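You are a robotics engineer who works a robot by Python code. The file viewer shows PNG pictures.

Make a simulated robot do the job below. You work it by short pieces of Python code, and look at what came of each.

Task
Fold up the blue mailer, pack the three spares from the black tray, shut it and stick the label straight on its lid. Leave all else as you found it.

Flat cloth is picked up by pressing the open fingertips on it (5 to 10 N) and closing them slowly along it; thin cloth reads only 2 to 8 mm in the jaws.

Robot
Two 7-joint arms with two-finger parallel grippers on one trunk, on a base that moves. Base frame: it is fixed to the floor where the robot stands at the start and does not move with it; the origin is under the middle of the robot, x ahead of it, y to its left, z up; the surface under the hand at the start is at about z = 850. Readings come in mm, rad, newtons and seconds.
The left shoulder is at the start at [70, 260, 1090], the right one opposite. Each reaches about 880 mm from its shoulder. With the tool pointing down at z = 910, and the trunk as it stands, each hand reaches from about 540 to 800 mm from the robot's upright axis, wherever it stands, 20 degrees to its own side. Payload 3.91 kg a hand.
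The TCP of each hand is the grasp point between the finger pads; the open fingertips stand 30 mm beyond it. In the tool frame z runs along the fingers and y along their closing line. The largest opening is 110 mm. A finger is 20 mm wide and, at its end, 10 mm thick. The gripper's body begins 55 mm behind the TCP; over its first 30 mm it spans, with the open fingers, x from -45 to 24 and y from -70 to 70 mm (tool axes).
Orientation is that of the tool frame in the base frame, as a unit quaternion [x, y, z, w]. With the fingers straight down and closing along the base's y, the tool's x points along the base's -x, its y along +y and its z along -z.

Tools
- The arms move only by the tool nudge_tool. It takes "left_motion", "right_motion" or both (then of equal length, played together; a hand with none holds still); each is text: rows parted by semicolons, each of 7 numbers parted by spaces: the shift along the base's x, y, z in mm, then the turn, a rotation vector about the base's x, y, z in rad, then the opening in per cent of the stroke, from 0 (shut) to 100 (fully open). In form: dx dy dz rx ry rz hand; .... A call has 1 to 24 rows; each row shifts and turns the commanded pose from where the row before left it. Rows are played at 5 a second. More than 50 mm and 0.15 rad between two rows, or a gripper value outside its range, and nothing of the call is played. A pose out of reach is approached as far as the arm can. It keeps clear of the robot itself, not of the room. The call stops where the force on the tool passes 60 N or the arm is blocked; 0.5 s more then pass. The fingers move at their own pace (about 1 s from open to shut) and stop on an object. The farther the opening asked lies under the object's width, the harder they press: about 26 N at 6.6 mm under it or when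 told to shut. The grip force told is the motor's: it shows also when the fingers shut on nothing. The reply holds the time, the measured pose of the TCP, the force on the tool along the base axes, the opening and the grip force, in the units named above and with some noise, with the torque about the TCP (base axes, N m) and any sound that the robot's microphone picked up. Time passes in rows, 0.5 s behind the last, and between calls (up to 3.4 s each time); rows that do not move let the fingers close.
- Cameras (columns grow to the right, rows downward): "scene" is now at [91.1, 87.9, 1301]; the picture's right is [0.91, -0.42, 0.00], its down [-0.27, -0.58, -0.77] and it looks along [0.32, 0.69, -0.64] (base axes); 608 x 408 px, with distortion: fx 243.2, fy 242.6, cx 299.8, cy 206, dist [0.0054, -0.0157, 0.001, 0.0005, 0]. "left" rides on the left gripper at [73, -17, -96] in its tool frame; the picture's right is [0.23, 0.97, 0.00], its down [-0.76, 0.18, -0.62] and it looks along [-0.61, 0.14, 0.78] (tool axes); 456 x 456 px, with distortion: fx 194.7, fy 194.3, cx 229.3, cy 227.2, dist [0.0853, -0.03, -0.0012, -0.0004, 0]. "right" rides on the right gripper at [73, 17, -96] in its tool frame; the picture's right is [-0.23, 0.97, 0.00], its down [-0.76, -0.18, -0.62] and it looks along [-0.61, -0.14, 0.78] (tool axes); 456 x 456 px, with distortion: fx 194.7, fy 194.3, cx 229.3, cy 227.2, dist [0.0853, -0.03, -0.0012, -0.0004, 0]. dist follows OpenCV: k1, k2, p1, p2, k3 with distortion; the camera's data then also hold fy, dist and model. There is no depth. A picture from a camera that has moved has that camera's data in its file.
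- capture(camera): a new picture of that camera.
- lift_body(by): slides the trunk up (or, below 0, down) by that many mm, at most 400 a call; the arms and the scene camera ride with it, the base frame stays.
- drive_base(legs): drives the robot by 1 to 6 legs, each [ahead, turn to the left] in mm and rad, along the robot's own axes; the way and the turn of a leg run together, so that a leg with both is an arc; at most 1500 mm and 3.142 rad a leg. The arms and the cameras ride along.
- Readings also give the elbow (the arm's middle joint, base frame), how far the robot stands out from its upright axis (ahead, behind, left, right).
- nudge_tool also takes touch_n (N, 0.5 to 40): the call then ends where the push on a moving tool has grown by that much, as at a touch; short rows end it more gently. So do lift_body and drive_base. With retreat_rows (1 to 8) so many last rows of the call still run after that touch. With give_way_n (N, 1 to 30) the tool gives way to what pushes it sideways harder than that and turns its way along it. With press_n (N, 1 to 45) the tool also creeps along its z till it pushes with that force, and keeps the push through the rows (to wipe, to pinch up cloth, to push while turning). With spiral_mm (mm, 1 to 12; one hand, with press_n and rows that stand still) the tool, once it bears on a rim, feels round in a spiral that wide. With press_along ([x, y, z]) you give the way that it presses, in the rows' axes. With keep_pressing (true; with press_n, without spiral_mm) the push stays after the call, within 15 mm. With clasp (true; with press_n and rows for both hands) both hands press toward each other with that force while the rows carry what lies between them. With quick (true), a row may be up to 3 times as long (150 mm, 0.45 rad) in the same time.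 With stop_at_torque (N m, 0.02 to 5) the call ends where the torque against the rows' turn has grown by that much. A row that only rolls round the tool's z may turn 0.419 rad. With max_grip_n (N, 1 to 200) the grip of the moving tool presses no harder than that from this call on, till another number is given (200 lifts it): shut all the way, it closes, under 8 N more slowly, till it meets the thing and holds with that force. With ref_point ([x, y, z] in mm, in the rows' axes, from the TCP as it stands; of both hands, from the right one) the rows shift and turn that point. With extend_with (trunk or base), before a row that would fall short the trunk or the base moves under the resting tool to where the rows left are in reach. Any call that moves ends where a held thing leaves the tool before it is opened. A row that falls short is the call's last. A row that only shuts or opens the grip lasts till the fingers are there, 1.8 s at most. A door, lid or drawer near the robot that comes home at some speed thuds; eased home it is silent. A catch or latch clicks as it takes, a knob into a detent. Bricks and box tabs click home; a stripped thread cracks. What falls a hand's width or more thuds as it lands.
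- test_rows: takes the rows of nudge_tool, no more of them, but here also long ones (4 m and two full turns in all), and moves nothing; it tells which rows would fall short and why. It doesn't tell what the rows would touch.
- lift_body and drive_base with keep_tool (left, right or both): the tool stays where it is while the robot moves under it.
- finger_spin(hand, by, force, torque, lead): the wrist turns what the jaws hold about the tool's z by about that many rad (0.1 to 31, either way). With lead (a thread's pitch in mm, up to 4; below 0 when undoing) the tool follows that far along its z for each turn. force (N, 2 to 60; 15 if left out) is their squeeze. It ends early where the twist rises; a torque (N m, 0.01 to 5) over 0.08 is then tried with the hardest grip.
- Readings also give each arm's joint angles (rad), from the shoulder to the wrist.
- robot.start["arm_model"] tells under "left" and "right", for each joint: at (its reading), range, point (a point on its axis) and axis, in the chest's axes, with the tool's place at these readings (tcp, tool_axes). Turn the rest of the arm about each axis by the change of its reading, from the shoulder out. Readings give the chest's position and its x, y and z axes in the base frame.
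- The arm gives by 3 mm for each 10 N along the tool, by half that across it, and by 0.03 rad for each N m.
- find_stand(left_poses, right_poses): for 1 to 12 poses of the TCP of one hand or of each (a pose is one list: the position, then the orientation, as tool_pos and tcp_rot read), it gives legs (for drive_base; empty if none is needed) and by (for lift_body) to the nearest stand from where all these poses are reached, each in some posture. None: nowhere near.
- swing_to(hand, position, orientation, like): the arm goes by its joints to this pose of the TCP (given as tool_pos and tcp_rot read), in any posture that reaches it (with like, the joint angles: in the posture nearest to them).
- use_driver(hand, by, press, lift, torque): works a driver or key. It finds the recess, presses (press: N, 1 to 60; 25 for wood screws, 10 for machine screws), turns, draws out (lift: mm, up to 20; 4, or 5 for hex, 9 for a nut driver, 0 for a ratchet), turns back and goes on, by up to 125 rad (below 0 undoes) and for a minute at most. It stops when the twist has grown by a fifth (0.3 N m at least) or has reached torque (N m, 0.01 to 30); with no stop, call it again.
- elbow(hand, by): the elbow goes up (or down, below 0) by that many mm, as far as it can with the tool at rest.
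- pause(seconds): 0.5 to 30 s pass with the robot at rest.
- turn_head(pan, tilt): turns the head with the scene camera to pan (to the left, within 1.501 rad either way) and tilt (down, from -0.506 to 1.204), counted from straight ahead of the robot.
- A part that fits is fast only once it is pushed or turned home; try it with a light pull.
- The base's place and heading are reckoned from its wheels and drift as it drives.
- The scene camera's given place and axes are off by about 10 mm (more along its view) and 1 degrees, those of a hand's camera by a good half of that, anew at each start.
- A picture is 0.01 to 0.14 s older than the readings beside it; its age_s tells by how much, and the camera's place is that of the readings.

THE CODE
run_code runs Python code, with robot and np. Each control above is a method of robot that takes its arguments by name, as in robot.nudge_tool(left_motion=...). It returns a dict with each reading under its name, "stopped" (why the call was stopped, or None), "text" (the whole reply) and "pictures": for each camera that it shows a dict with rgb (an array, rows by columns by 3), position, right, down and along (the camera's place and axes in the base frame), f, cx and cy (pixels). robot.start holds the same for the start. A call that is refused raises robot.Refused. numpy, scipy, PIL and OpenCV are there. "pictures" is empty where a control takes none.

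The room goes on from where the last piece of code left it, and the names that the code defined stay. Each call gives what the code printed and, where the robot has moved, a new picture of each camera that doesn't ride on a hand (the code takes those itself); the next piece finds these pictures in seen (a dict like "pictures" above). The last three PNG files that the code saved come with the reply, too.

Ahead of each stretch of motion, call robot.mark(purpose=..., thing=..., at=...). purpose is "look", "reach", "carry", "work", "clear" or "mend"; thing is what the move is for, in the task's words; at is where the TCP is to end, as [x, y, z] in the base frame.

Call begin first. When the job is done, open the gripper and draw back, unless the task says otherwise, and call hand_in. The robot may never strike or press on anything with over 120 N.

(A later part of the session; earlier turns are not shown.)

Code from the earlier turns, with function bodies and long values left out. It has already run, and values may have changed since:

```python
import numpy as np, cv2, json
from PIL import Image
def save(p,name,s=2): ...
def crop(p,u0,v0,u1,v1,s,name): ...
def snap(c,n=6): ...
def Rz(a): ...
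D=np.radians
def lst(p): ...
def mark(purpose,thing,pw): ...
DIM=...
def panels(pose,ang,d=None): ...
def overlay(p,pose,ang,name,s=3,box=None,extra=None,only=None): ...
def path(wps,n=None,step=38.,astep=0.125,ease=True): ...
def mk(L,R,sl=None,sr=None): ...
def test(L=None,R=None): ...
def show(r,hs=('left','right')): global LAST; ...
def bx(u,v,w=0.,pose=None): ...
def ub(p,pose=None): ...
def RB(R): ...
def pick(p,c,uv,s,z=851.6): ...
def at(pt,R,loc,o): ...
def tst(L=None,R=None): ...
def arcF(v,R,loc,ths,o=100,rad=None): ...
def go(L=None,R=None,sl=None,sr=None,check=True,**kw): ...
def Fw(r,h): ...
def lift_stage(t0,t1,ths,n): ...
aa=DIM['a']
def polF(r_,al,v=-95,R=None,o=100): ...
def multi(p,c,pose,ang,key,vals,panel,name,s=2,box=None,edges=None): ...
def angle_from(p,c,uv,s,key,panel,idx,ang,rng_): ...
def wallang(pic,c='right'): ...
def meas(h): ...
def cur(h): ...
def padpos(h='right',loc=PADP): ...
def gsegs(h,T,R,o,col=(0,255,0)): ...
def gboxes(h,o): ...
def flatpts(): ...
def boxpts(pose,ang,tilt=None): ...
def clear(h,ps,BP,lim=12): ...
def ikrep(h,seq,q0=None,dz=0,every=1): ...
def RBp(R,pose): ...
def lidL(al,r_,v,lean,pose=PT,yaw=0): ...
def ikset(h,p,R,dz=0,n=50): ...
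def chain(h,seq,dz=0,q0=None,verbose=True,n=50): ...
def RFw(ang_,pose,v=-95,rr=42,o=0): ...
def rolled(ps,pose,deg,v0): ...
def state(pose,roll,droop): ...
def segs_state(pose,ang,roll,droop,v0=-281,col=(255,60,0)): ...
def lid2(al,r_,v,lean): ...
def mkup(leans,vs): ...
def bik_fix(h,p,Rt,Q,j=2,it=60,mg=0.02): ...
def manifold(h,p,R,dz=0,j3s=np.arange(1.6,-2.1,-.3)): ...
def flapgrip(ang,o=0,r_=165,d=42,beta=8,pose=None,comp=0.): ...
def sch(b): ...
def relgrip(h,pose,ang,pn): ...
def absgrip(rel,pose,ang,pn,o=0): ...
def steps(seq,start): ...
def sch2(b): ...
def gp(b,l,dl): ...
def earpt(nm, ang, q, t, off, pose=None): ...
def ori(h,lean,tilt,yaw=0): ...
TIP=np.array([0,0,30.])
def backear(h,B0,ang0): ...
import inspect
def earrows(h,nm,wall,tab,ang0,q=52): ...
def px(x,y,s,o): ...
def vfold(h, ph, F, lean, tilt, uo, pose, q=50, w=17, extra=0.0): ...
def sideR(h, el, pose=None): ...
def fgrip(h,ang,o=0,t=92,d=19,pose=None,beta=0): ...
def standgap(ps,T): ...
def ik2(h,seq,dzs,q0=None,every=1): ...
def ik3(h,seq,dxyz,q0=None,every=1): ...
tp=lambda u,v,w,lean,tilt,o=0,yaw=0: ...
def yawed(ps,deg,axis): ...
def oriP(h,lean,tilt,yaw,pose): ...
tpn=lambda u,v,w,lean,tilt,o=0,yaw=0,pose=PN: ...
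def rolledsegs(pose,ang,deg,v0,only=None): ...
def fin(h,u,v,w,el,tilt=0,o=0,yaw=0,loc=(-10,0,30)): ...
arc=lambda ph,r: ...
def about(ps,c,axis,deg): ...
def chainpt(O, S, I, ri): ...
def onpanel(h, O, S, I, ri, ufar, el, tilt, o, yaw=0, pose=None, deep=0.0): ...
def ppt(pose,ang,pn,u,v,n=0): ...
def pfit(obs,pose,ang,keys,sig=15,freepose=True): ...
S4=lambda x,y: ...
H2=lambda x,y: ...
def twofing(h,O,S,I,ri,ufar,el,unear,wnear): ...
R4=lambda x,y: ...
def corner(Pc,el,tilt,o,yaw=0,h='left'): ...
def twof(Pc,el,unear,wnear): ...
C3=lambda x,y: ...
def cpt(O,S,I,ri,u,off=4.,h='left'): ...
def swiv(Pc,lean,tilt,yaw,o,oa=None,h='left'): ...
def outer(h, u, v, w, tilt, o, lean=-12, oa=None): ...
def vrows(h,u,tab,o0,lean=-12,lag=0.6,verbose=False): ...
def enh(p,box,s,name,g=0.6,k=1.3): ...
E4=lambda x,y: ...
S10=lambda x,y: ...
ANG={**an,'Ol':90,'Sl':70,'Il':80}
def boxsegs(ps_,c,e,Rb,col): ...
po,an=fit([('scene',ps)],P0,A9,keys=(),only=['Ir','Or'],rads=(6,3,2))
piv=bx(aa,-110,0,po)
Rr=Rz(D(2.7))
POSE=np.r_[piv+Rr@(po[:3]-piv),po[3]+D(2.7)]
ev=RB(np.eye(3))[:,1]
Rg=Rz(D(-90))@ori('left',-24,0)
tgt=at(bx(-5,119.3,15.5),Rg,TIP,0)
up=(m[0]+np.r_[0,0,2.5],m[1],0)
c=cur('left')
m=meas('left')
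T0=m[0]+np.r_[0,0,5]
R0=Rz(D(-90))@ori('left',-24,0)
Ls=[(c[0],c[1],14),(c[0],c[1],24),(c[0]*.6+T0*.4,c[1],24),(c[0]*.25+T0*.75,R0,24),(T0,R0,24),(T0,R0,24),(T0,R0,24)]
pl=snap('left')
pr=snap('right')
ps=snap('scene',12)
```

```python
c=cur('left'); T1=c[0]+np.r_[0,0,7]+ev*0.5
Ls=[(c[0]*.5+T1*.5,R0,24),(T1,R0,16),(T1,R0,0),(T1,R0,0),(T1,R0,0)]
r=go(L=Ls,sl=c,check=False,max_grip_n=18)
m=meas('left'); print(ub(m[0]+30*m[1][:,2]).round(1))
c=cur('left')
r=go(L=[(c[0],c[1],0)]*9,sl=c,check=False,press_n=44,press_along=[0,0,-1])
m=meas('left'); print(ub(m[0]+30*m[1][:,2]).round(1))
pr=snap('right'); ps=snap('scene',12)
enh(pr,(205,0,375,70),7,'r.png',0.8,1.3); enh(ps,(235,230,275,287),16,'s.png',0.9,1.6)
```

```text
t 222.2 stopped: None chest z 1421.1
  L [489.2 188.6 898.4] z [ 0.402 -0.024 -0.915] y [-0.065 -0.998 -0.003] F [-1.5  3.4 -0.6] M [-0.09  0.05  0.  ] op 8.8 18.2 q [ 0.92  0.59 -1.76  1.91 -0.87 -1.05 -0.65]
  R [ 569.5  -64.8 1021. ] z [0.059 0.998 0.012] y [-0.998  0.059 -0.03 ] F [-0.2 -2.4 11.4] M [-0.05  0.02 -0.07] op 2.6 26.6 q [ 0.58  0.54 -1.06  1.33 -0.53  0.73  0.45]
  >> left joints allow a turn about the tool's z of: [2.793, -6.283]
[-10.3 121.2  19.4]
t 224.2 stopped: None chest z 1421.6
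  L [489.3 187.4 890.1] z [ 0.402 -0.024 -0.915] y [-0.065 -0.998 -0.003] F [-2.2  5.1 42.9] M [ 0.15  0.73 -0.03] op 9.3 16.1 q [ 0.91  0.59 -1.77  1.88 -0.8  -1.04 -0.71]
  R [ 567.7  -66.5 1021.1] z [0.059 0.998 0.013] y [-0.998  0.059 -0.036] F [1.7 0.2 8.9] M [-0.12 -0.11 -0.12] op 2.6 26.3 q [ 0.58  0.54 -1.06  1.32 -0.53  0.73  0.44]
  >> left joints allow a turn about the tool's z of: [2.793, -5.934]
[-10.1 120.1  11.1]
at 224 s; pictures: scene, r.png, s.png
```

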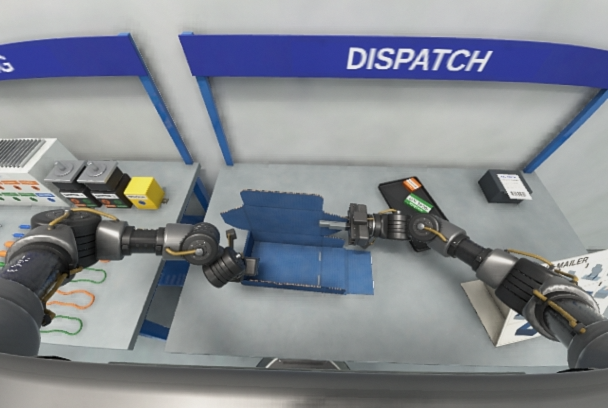

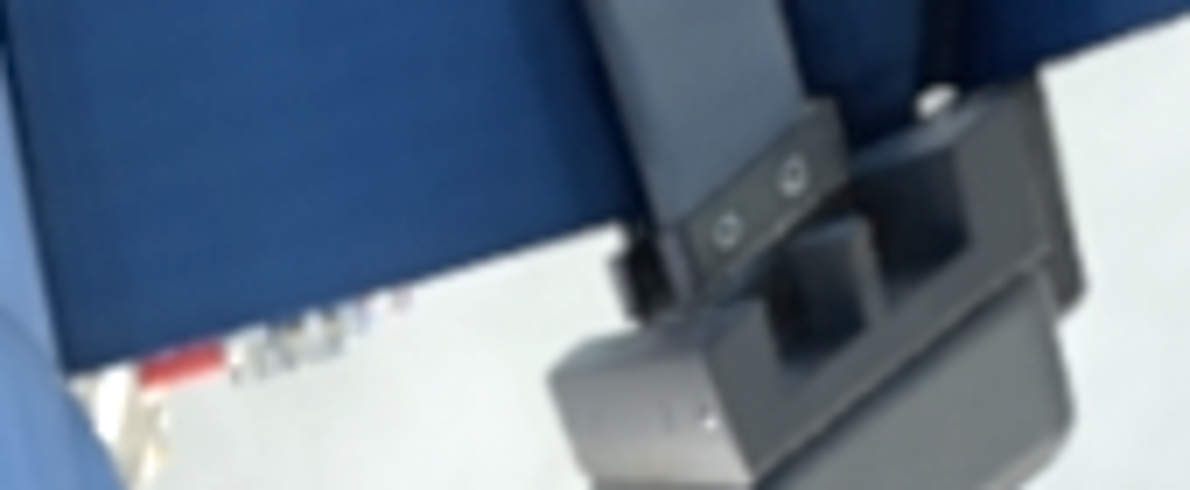

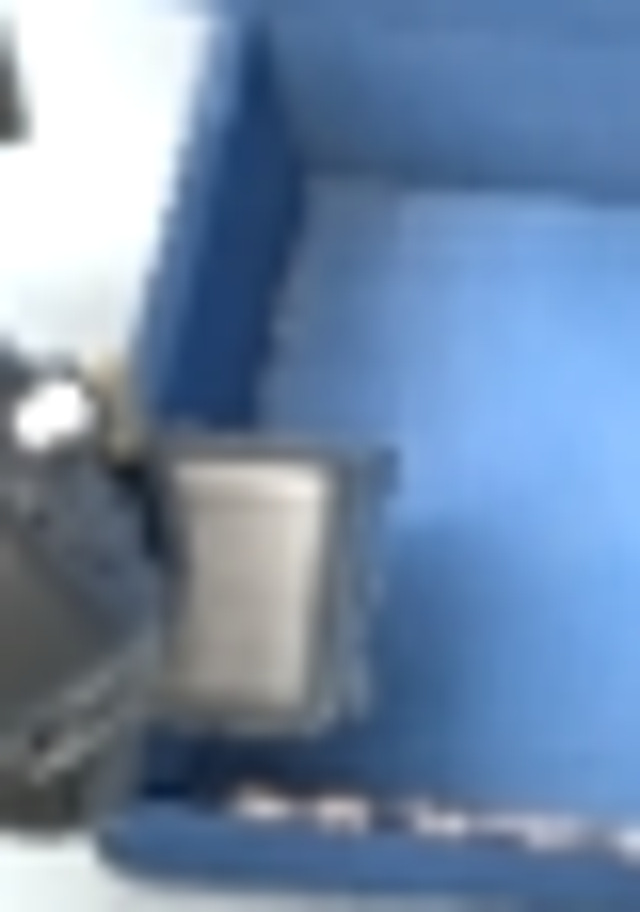

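```python
def inner(h,u,v,w,tilt,o,lean=-24,oa=None):
    s=1 if h=='left' else -1; oa=o if oa is None else oa
    R=Rz(D(-s*90))@ori(h,lean,tilt)
    return (bx(u,s*v,w)-R@np.array([0,s*oa*.55,30]),R,o)
c=cur('left'); m=meas('left')
Ls=[(c[0]*.4+m[0]*.6,c[1],12),inner('left',-10,115.5,13,0,18,-24,11),inner('left',-10,115.5,16,-4,25,-24,18),inner('left',-10,115.5,18,-10,31,-24,26),inner('left',-10,115.5,20,-16,35,-24,32),inner('left',-10,115.5,20,-21,35,-24,35),inner('left',-10,115.7,20,-22,20,-24,30),inner('left',-10,115.7,20,-22,20,-24,27.8),inner('left',-10,115.7,20,-22,20,-24,27.8)]
Pc_=POSE+np.r_[ev[:2]*4.5,0,0]; A9={**ANG,'Ol':90,'Sl':90,'Il':90,'F':87,'B':90,'eFl':90,'eBl':90}
for p in Ls[1:]: print(clear('left',(p[0],p[1],max(p[2],27.8) if p is Ls[-1] else p[2]),boxpts(Pc_,A9),10))
print(steps(Ls,c),tst(L=Ls)); ik3('left',Ls[-1:],[0,0,0])
```

```text
table 10(tip+) body/Ol:-4 body/F:-3 body/Il:-3 body/Sl:-3 body/eFl:-1 fing+/Il:2 tip+/Il:2
table 12(tip+) body/F:-3 body/Ol:-1 body/Il:0 body/Sl:0 body/eFl:2 tip+/Il:2 fing+/Il:4
table 13(tip+) body/F:-6 tip+/Il:1 body/Ol:3 body/Il:3 body/Sl:3 body/eFl:5 fing+/Il:5
table 14(tip+) body/F:-7 tip+/Il:-0 tip+/eFl:5 body/Il:6 body/Sl:6 body/Ol:6 fing+/Il:7
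table 14(tip+) body/F:-11 tip+/Il:-2 tip+/eFl:3 tip+/Ol:6 fing+/Il:7 body/Il:7 body/Sl:7
table 16(tip+) body/F:-12 tip+/Il:-6 fing-/Ol:-3 fing-/Sl:-3 tip+/eFl:-1 tip+/Ol:0 fing-/eFl:1
table 16(tip+) body/F:-12 fing-/Ol:-4 fing-/Sl:-4 tip+/Il:-4 tip+/eFl:-1 fing-/eFl:-0 tip+/Ol:1
table 14(tip+) body/F:-12 tip+/Il:-2 fing-/Ol:-0 fing-/Sl:-0 tip+/eFl:2 fing-/eFl:4 tip+/Ol:5
(np.float64(7.385670918466514), 0.10471975511965977) every row is in reach
   0 [489. 187. 903.] q [ 1.24  0.02 -2.37  1.76 -1.38 -0.81  0.32] err 0.0 0.000 elbow [ 495.  245. 1278.] wrist [ 408.  127. 1064.]
at 224 s; pictures: scene
```

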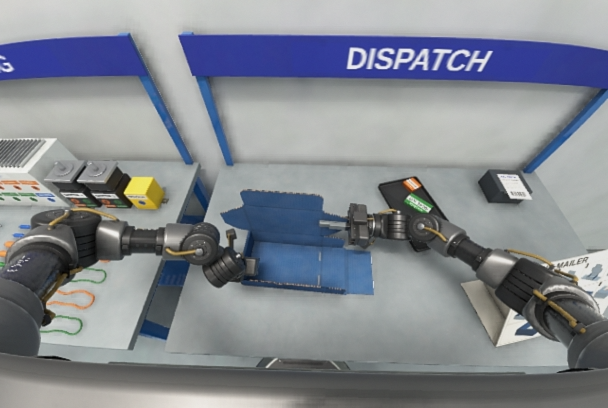

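```python
src=inspect.getsource(gboxes).replace("B.append(('body',np.array([-10.5,0,-75.]),np.array([34.5,60,20.]),np.eye(3)))","B.append(('body',np.array([0,0,-76.]),np.array([24.5,60,21.]),np.eye(3))); B.append(('blk',np.array([-34.5,0,-76.]),np.array([10.5,20,14.]),np.eye(3)))")
GB_SRC=src; exec(src)
Ls=[(c[0]*.4+m[0]*.6,c[1],12),inner('left',-10,115.5,13,0,18,-24,11),inner('left',-10,115.5,16,-3,24,-24,18),inner('left',-10,115.5,18,-8,29,-24,25),inner('left',-10,115.5,19,-13,29,-24,29),inner('left',-10,115.5,19,-17,29,-24,29),inner('left',-10,115.7,19,-18,15,-24,26.5),inner('left',-10,115.7,19,-18,15,-24,24.8),inner('left',-10,115.7,19,-18,15,-24,24.8)]
for p in Ls[1:]: print(clear('left',(p[0],p[1],max(p[2],24.8) if p is Ls[-1] else p[2]),boxpts(Pc_,A9),10))
print(steps(Ls,c),tst(L=Ls)); ik3('left',Ls[-1:],[0,0,0])
```

```text
table 10(tip+) body/Ol:0 body/Il:0 body/Sl:0 fing+/Il:2 tip+/Il:2 car/Il:2 car/Sl:2
table 13(tip+) tip+/Il:2 fing+/Il:3 body/Il:3 body/Sl:3 body/Ol:4 fing+/Sl:5 car/Il:5
table 14(tip+) tip+/Il:0 fing+/Il:4 tip+/eFl:6 body/Il:6 body/Sl:6 body/Ol:7 blk/F:8
table 14(tip+) tip+/Il:-2 tip+/eFl:4 fing+/Il:4 tip+/Ol:6 tip+/eBl:7 blk/F:8 body/Il:8
table 14(tip+) tip+/Il:-2 tip+/eFl:3 fing-/Ol:5 fing-/Sl:5 fing+/Il:5 tip+/Ol:6 blk/F:6
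table 15(tip+) tip+/Il:-6 fing-/Ol:-5 fing-/Sl:-5 tip+/eFl:-2 fing-/eFl:-1 fing+/Il:-0 tip+/Ol:-0
table 15(tip+) fing-/Ol:-6 fing-/Sl:-6 tip+/Il:-6 tip+/eFl:-2 fing-/eFl:-2 fing+/Il:1 tip+/Ol:1
table 14(tip+) tip+/Il:-2 fing-/Ol:-0 fing-/Sl:-0 tip+/eFl:3 fing-/eFl:4 blk/F:5 tip+/Ol:5
(np.float64(7.385670918466514), 0.08726646259971653) every row is in reach
   0 [489. 188. 901.] q [ 1.15  0.17 -2.17  1.77 -1.42 -0.93  0.18] err 0.0 0.000 elbow [ 483.  298. 1254.] wrist [ 409.  139. 1066.]
at 224 s; pictures: scene
```

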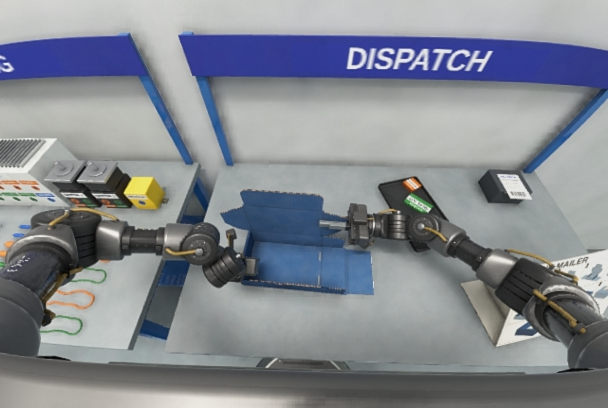

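```python
Ls=[(c[0]*.4+m[0]*.6,c[1],12),inner('left',-10,115.3,13,0,18,-24,11),inner('left',-10,115.2,16,-3,24,-24,18),inner('left',-10,115,18,-8,29,-24,25),inner('left',-10,114.7,19,-13,29,-24,29),inner('left',-10,114.5,19,-17,29,-24,29),inner('left',-10,115,19,-18,15,-24,26.5),inner('left',-10,115,19,-18,15,-24,24.8),inner('left',-10,115,19,-18,15,-24,24.8)]
r=go(L=Ls,sl=c,max_grip_n=8)
pl=snap('left',10); ps=snap('scene',12); pr=snap('right')
save(pl,'l.png'); enh(pl,(215,0,345,230),5,'l2.png',0.75,1.5); enh(pr,(205,0,375,70),7,'r.png',0.8,1.3)
```

```text
t 226.6 stopped: None chest z 1422.0
  L [486.8 188.2 898.7] z [ 0.41   0.249 -0.877] y [-0.064 -0.952 -0.3  ] F [-3.4  3.8  0.8] M [-0.4  -0.1  -0.13] op 27.5 6.9 q [ 1.17  0.16 -2.2   1.79 -1.4  -0.92  0.18]
  R [ 570.9  -65.9 1020.8] z [0.062 0.998 0.013] y [-0.998  0.062 -0.029] F [ 0.6 -3.6 10.7] M [-0.06 -0.06 -0.07] op 2.6 25.8 q [ 0.58  0.54 -1.06  1.33 -0.53  0.73  0.45]
  >> left joints allow a turn about the tool's z of: [3.316, -2.793]
at 227 s; pictures: scene, l.png, l2.png, r.png
```

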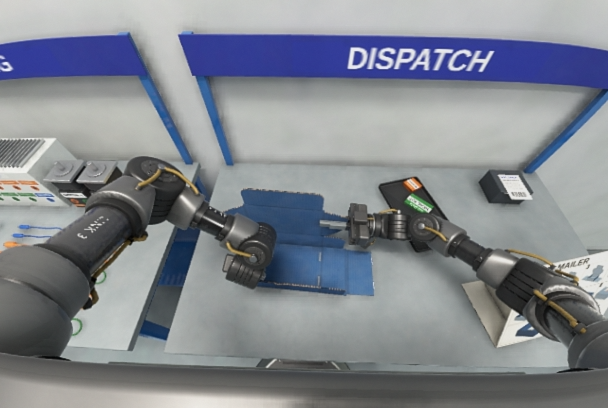

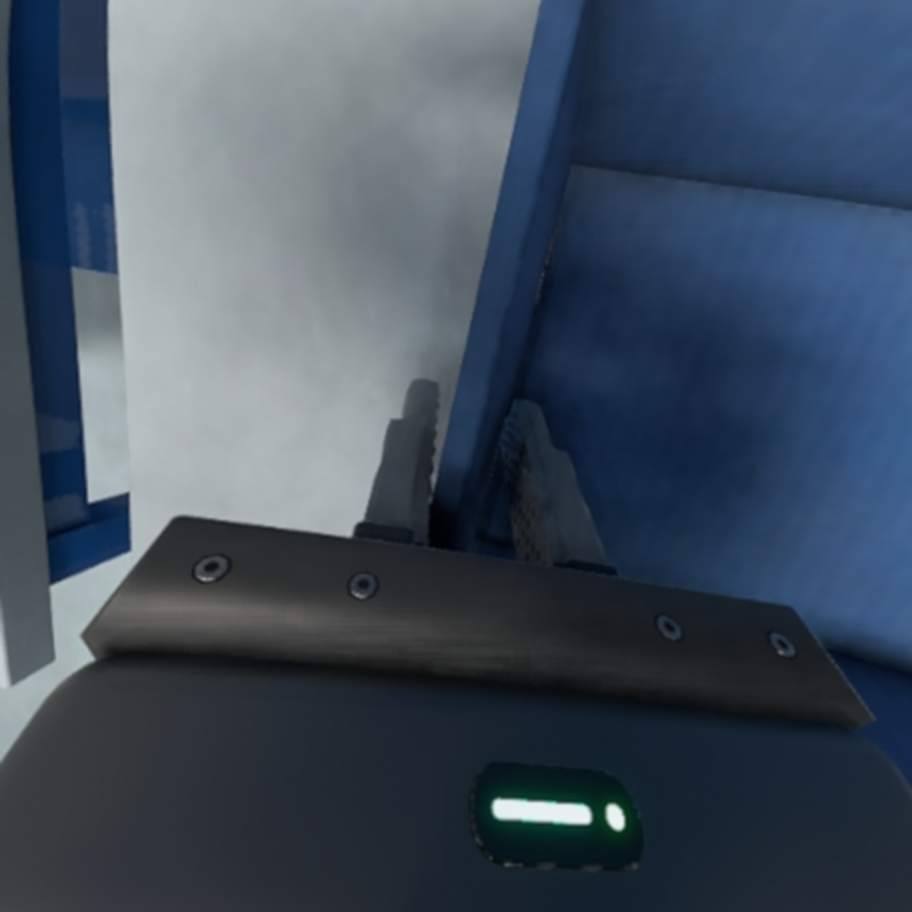

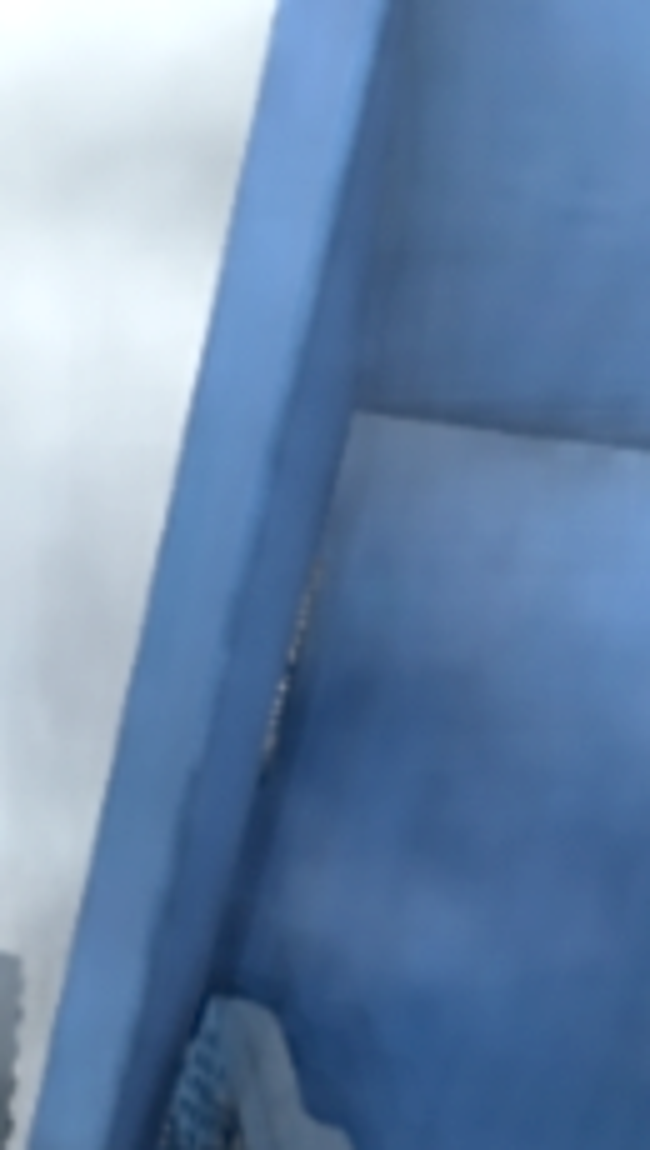

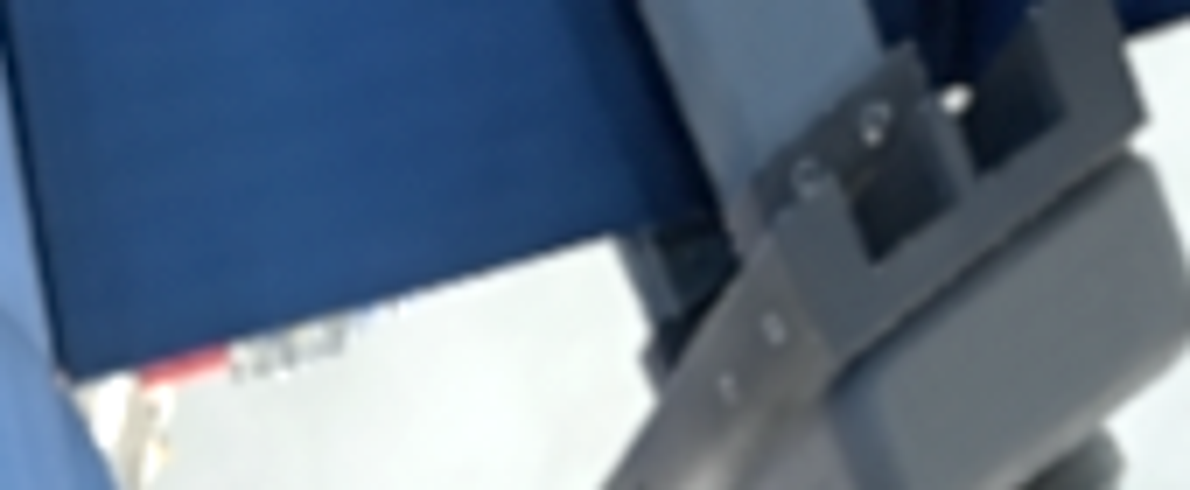

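```python
prev=pl
c=cur('left'); T1=c[0]-np.r_[0,0,2.5]
r=go(L=[(T1,c[1],10)]*4,sl=c,check=False,max_grip_n=20)
pl=snap('left',10); pr=snap('right')
enh(pl,(245,60,315,210),8,'l2.png',0.75,1.6); enh(prev,(245,60,315,210),8,'l.png',0.75,1.6); enh(pr,(205,0,375,70),7,'r.png',0.8,1.3)
```

```text
t 227.5 stopped: None chest z 1421.7
  L [485.8 189.2 898.4] z [ 0.411  0.233 -0.881] y [-0.06  -0.958 -0.281] F [-2.   5.5  5. ] M [-0.76  0.08 -0.28] op 25.8 16.0 q [ 1.18  0.16 -2.23  1.8  -1.35 -0.92  0.18]
  R [ 570.1  -65.9 1020.4] z [0.059 0.998 0.014] y [-0.998  0.059 -0.032] F [-0.1 -3.4 11.4] M [-0.07 -0.07 -0.01] op 2.6 25.8 q [ 0.58  0.54 -1.06  1.33 -0.53  0.73  0.45]
  >> left joints allow a turn about the tool's z of: [3.316, -2.793]
at 228 s; pictures: scene, l2.png, l.png, r.png
```

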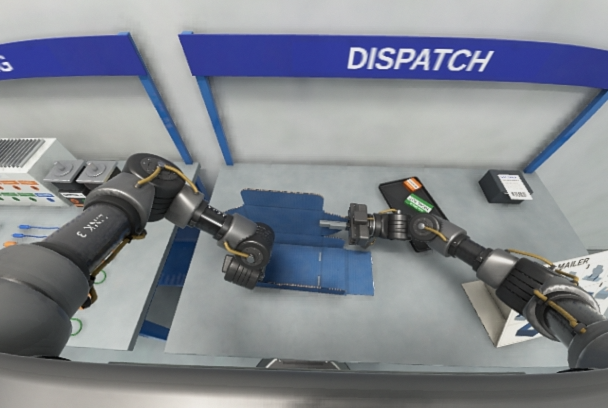

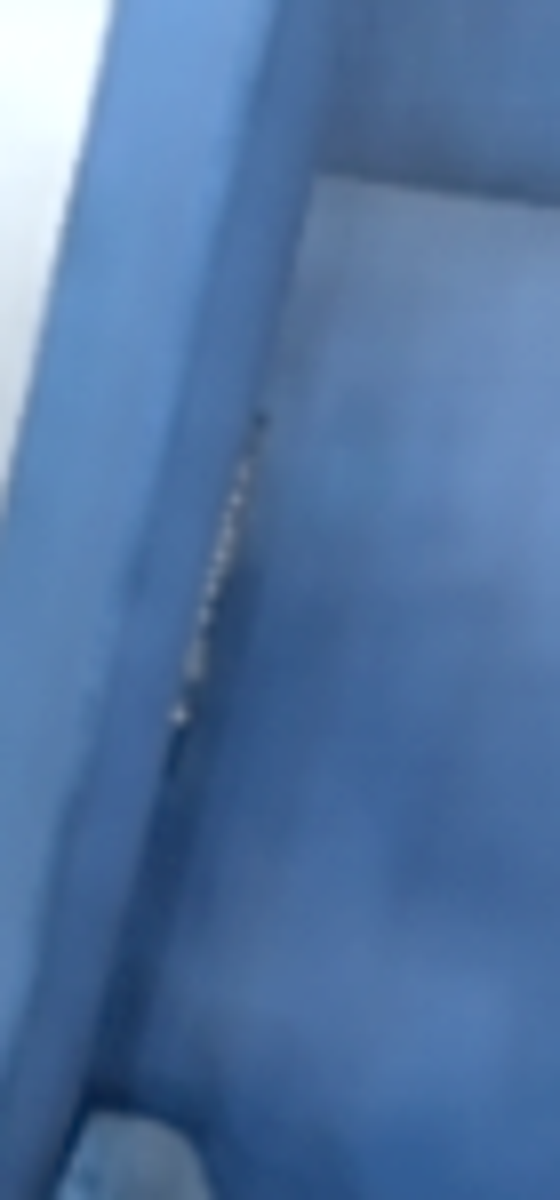

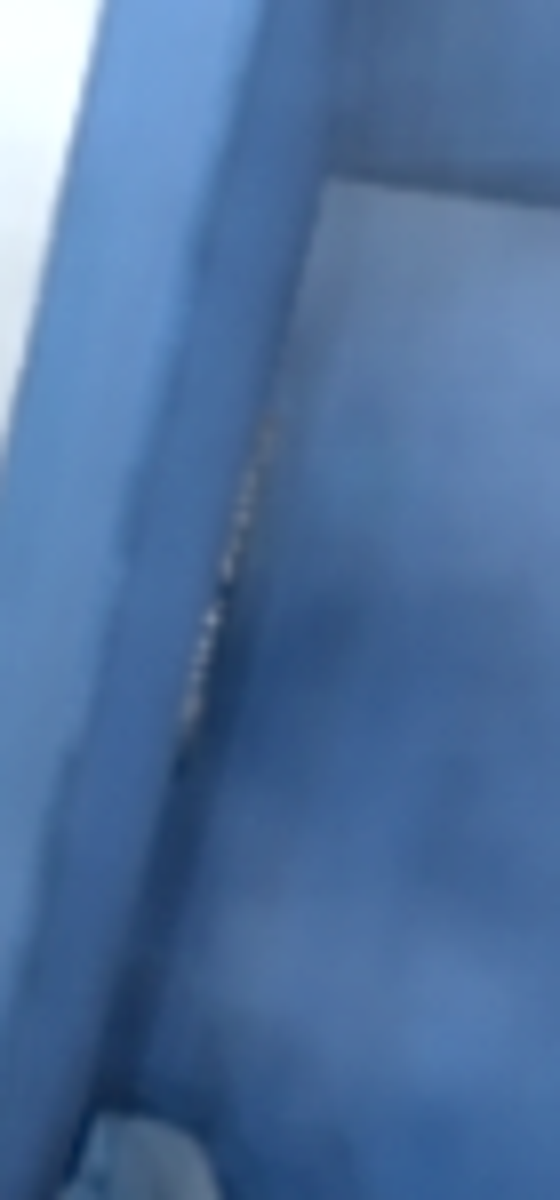

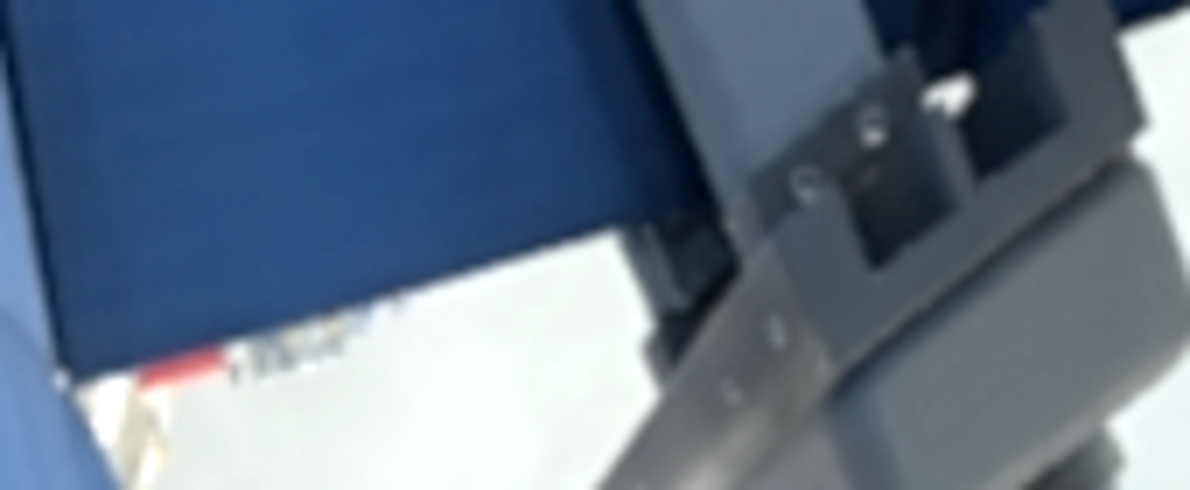

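```python
c=cur('left')
r=go(L=[(c[0],c[1],10)]*9,sl=c,check=False,press_n=40,press_along=[0,0,-1],max_grip_n=10)
m=meas('left'); print(ub(m[0]+m[1]@[0,r['left_opening']/2,30]).round(1))
pl=snap('left',10); pr=snap('right')
enh(pl,(245,60,315,210),8,'l2.png',0.75,1.6); save(pl,'l.png'); enh(pr,(205,0,375,70),7,'r.png',0.8,1.3)
```

```text
t 229.5 stopped: None chest z 1421.0
  L [486.1 189.5 892. ] z [ 0.384  0.238 -0.892] y [-0.07  -0.956 -0.286] F [-1.3 10.6 37.5] M [-0.73  1.07  0.05] op 28.9 10.9 q [ 1.18  0.17 -2.22  1.77 -1.3  -0.88  0.11]
  R [ 568.1  -65.  1021.1] z [0.061 0.998 0.011] y [-0.997  0.061 -0.036] F [ 1.5 -1.4  9.7] M [-0.11 -0.15 -0.11] op 2.6 25.9 q [ 0.58  0.54 -1.06  1.32 -0.52  0.73  0.44]
  >> left joints allow a turn about the tool's z of: [3.316, -2.967]
[-14.5 116.    9.6]
at 230 s; pictures: scene, l2.png, l.png, r.png
```

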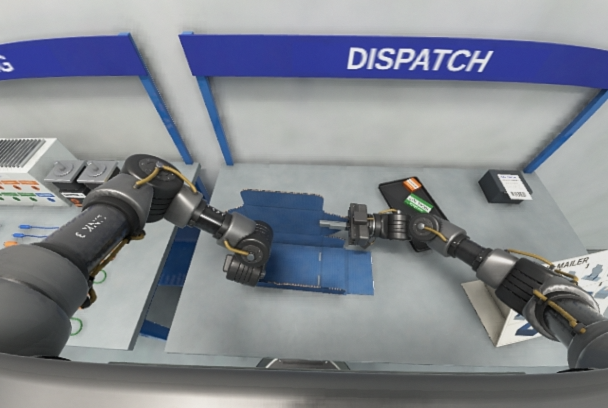

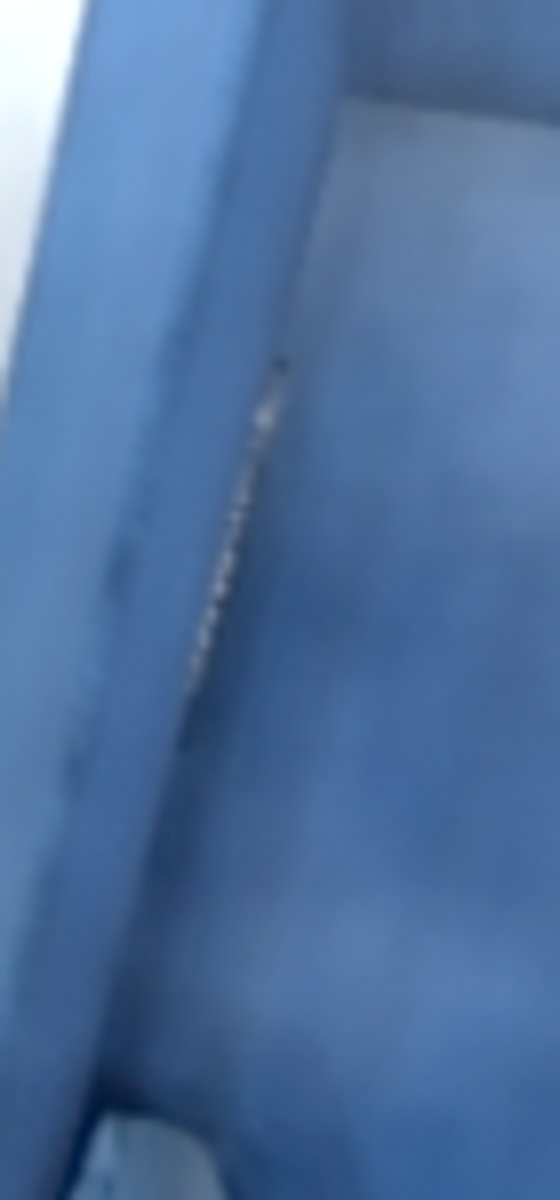

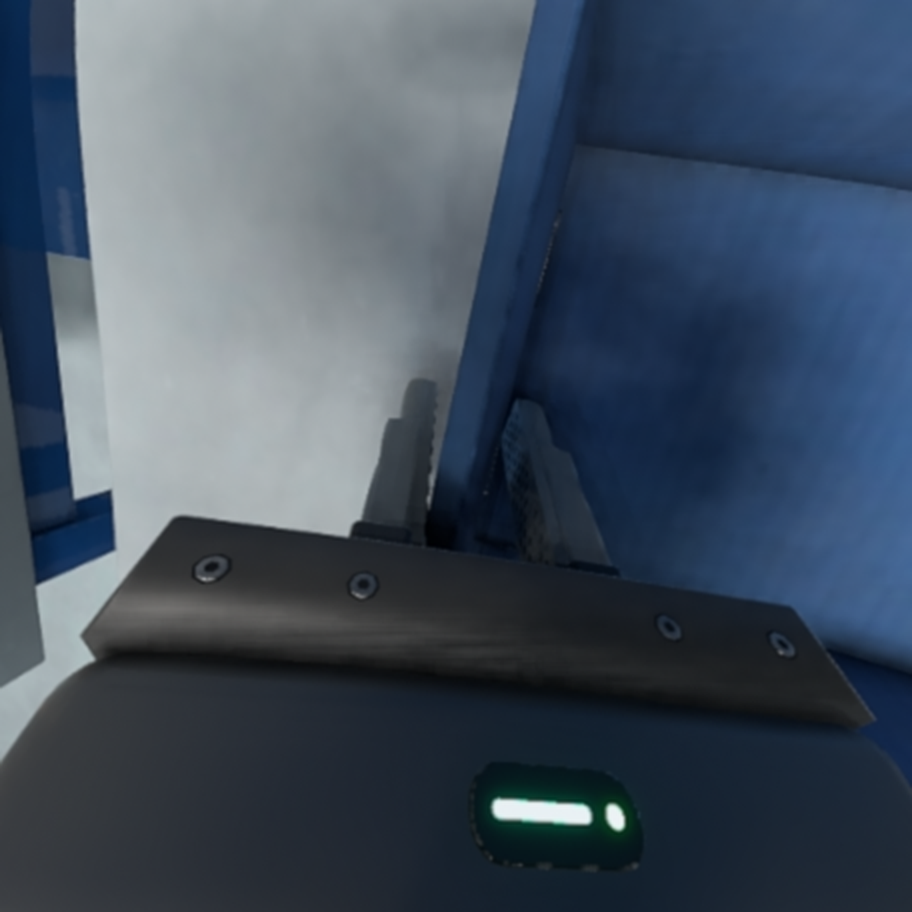

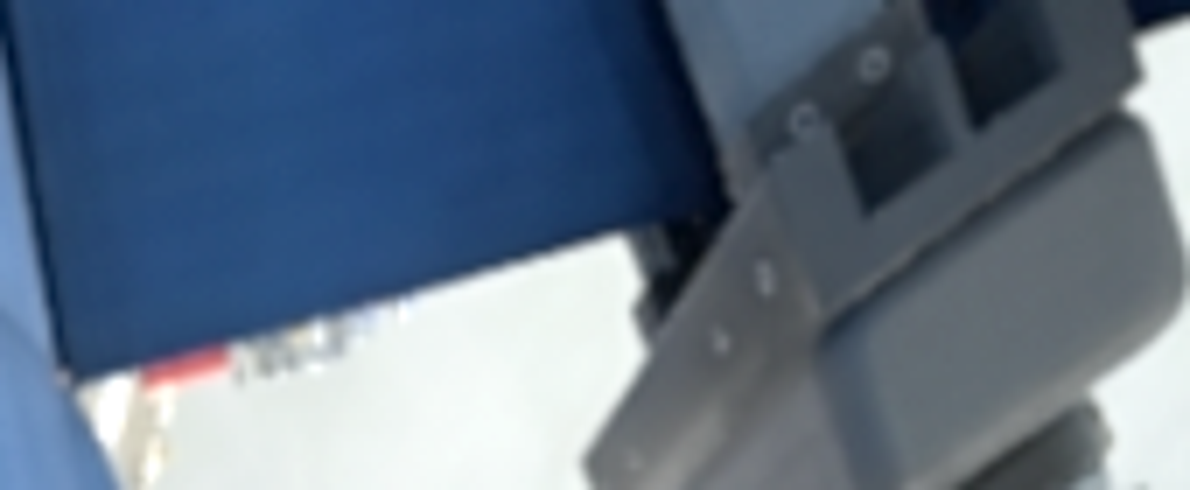

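```python
import inspect
ps={c:robot.capture(camera=c) for c in ('scene','left','right')}
print(ps['left'].keys())
```

```text
dict_keys(['stopped', 'text', 'taken', 'pictures'])
at 230 s; pictures: none, as the robot has not moved
```

```python
print(ps['left']['text'])
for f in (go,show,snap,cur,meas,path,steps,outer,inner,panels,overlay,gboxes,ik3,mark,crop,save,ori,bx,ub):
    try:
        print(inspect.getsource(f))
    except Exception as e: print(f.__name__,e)
pL=snap('left'); pS=snap('scene'); pR=snap('right')
save(pL,'L.png',2); save(pS,'S.png',2); save(pR,'R.png',2)
```

```text
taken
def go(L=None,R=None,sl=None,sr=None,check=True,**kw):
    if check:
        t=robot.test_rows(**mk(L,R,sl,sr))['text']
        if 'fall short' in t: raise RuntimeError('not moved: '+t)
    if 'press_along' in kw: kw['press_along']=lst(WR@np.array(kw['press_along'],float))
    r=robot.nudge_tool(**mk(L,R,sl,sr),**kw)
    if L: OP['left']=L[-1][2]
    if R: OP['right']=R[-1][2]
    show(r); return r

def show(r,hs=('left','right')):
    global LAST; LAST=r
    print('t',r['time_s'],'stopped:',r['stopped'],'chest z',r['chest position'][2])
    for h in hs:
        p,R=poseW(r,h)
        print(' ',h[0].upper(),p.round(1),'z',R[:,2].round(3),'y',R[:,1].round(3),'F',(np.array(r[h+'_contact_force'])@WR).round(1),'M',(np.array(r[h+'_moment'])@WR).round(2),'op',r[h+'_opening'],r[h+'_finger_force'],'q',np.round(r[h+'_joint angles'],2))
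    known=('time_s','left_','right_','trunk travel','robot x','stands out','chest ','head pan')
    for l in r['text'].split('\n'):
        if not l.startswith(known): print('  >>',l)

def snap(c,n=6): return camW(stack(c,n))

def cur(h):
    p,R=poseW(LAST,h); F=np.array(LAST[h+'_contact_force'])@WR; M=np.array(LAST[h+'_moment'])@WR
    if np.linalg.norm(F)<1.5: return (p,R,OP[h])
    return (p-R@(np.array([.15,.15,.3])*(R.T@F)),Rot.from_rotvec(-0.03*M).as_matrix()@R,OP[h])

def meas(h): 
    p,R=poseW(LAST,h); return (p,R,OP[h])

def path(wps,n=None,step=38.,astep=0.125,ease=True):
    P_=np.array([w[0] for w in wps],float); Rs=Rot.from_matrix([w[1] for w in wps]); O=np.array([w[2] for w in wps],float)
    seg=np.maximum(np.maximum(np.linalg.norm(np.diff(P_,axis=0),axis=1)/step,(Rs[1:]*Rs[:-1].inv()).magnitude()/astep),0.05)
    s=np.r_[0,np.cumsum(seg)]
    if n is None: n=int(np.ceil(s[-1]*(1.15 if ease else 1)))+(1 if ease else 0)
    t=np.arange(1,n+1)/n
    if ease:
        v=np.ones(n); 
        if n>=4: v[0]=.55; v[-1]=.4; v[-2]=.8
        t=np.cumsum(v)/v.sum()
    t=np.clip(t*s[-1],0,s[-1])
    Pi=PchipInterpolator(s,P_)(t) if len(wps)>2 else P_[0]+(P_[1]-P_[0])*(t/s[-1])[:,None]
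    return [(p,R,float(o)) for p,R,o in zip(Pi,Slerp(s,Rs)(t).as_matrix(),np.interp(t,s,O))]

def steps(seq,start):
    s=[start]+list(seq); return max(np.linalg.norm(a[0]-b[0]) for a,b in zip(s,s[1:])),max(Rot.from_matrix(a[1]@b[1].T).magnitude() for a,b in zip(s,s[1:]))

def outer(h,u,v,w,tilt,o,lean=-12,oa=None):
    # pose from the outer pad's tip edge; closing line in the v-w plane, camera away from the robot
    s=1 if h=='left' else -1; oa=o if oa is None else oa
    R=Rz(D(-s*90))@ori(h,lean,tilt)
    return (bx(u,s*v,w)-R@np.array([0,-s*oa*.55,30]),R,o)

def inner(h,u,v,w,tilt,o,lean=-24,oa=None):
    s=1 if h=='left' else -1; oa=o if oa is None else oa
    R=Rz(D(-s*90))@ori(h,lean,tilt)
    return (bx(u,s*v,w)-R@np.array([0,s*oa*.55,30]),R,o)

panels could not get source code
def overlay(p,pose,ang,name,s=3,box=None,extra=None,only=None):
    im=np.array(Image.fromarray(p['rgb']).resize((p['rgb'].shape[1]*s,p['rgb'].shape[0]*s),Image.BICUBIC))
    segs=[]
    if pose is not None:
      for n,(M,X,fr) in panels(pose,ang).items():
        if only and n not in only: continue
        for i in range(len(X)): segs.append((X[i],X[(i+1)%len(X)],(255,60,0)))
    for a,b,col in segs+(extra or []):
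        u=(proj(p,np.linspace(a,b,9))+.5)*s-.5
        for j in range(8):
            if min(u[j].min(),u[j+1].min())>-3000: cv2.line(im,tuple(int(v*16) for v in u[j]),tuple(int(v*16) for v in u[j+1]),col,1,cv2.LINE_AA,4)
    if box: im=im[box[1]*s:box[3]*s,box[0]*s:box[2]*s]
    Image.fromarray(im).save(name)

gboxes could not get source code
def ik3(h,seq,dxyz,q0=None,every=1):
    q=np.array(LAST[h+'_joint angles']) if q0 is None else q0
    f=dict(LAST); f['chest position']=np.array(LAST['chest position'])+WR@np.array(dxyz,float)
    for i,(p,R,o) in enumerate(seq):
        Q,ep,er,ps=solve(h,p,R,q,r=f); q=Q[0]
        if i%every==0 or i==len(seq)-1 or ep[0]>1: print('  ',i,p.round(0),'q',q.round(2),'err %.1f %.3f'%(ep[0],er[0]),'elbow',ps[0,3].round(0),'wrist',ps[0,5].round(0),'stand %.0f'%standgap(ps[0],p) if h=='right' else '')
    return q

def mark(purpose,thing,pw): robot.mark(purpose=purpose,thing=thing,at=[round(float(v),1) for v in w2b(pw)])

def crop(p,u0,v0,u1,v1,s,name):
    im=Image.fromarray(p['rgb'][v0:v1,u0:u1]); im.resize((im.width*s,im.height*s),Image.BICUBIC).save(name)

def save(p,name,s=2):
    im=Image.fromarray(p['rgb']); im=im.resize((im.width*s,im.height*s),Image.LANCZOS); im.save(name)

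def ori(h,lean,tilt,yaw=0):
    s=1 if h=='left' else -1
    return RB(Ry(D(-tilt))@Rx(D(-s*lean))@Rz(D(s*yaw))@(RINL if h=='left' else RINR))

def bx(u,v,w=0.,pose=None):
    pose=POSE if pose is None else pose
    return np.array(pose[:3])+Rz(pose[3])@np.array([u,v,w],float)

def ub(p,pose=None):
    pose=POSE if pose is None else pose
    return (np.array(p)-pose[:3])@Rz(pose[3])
at 230 s; pictures: L.png, S.png, R.png
```

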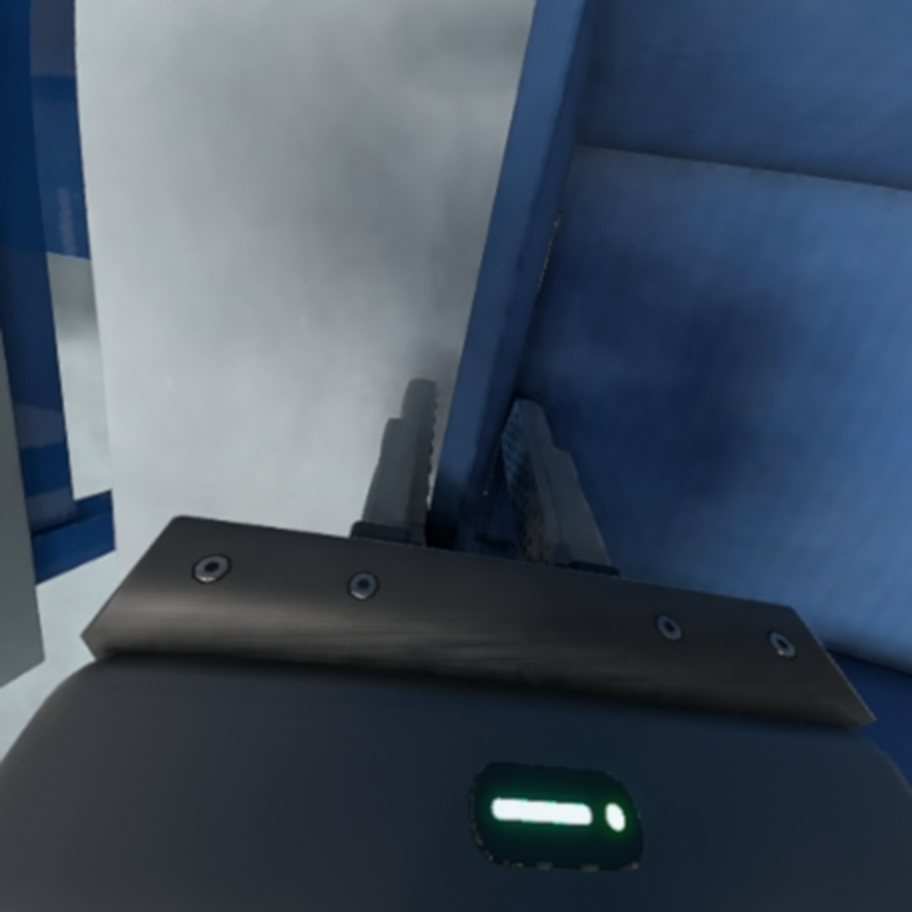

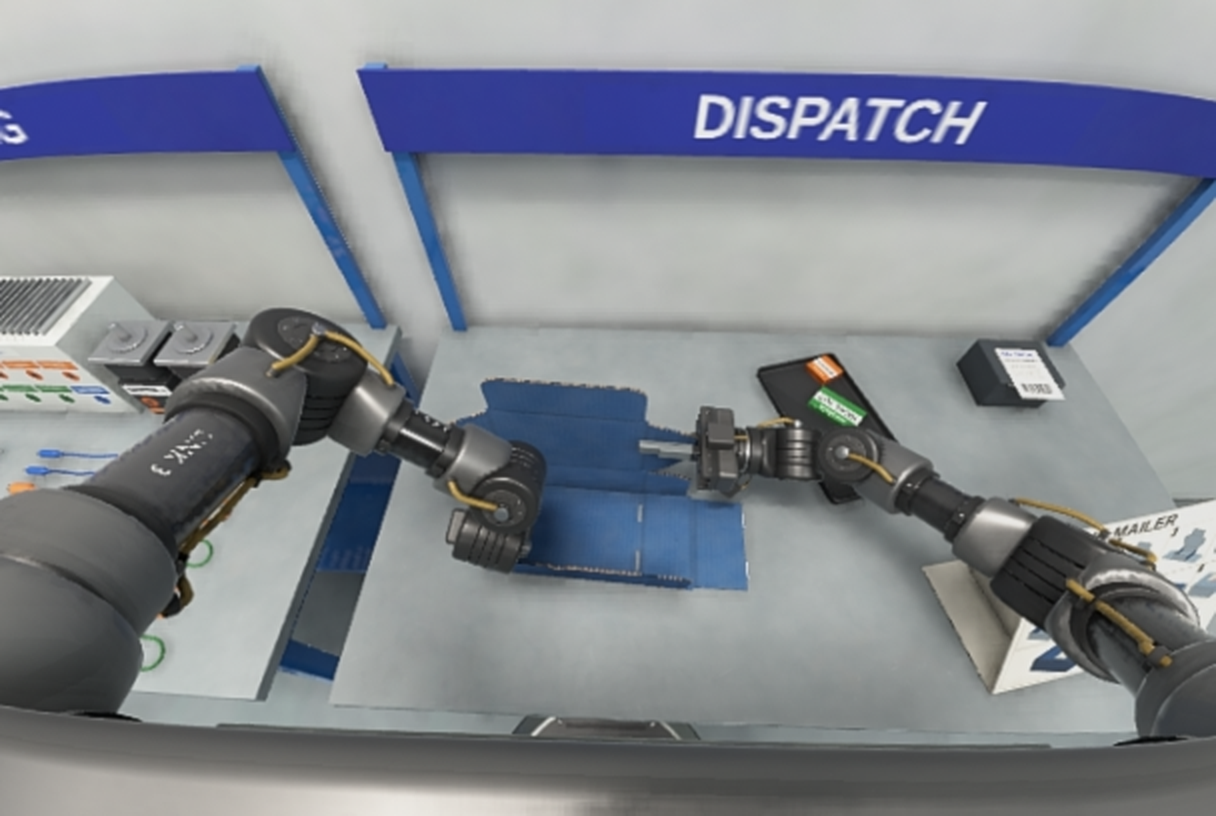

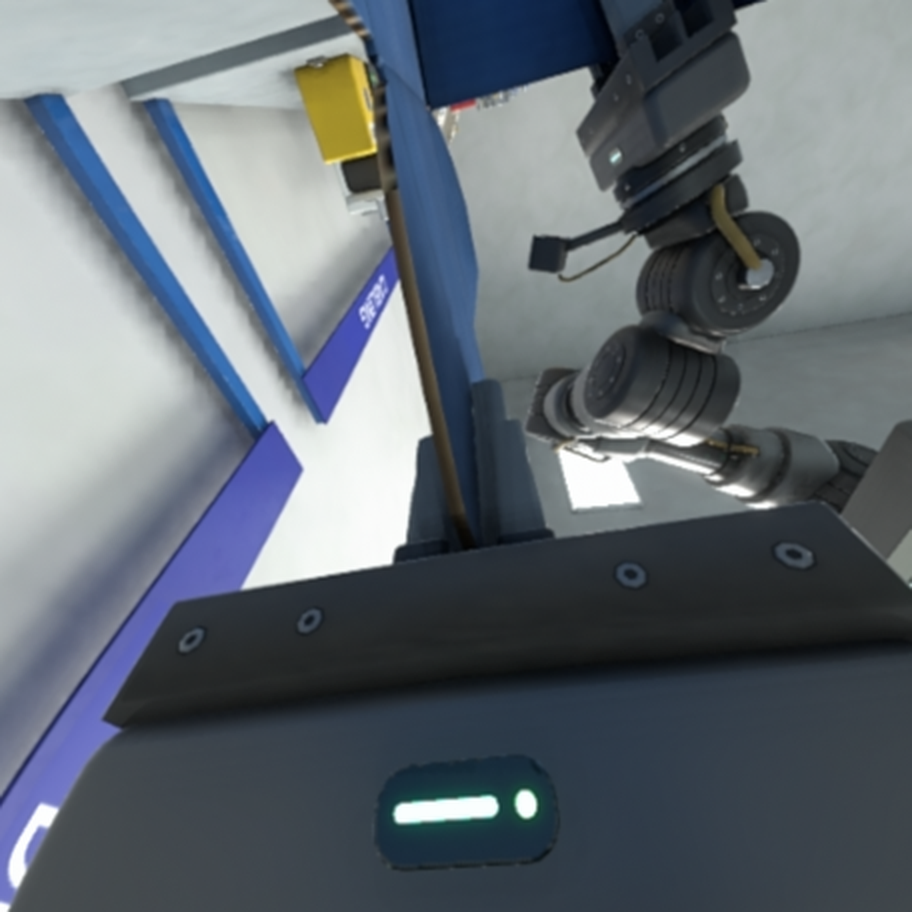

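```python
pL=snap('left',16); pS=snap('scene',16); pR=snap('right',12)
def gam(p,box,s,name,g=0.6):
    a=p['rgb'][box[1]:box[3],box[0]:box[2]].astype(float)/255
    a=(a/a.max())**g
    im=Image.fromarray((a*255).astype(np.uint8)); im.resize((im.width*s,im.height*s),Image.BICUBIC).save(name)
gam(pL,(205,50,325,290),5,'L.png')
gam(pS,(220,170,400,310),6,'S.png',0.8)
gam(pR,(160,0,400,120),5,'R.png',0.5)
print(DIM); print(POSE); print(LAST['text'])
```

```text
{'a': np.float64(76.82783014165511), 'b': 119.0, 'bf': np.float64(116.45174563573714), 'hf': np.float64(75.85926335079432), 'le': np.float64(72.05288365715923), 'ho': 79.0, 'hs': 8.0, 'hi': np.float64(74.15151381624638), 'ao': 77.0, 'ai': 73.5, 'ai2': np.float64(69.51703356045753), 'hb': 76.5, 'll': np.float64(149.86069093413272), 'bl': 108.0, 'ld': np.float64(68.97997255023968), 'lt': np.float64(69.87939712105242), 'bt': np.float64(104.03621407449889)}
[504.072  66.214 851.5    -0.061]
time_s: 229.5
left_tool_pos: [273.6, 757.8, 892.0]
left_tcp_rot: [0.968, 0.096, 0.165, -0.164]
left_contact_force: [-4.6, 9.6, 37.5]
left_mean force: [-4.81, 7.97, 30.64]
left_moment: [-1.03, 0.78, 0.05]
left_opening: 28.9
left_finger_force: 10.9
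left_joint angles: [1.178, 0.168, -2.225, 1.768, -1.3, -0.883, 0.108]
left_elbow: [243.3, 864.1, 1259.0]
right_tool_pos: [432.8, 543.0, 1021.1]
right_tcp_rot: [0.566, -0.417, -0.557, -0.442]
right_contact_force: [1.9, -0.8, 9.7]
right_mean force: [2.22, -0.58, 9.43]
right_moment: [-0.05, -0.18, -0.11]
right_opening: 2.6
right_finger_force: 25.9
right_joint angles: [0.583, 0.539, -1.059, 1.325, -0.525, 0.733, 0.442]
right_elbow: [343.3, 128.9, 1146.6]
left joints allow a turn about the tool's z of: [3.316, -2.967]
trunk travel left (down, up): [-931.0, 9.0]
robot x, y, heading: [-48.3, 449.9, 0.325]
stands out: [542.0, 284.0, 368.0, 514.0]
chest position: [-55.2, 448.5, 1421.0]
chest axes: [[0.9467, 0.322, 0.003], [-0.322, 0.9467, -0.0002], [-0.0029, -0.0008, 1.0]]
head pan, tilt: [0.051, 0.951]
at 230 s; pictures: L.png, S.png, R.png
```

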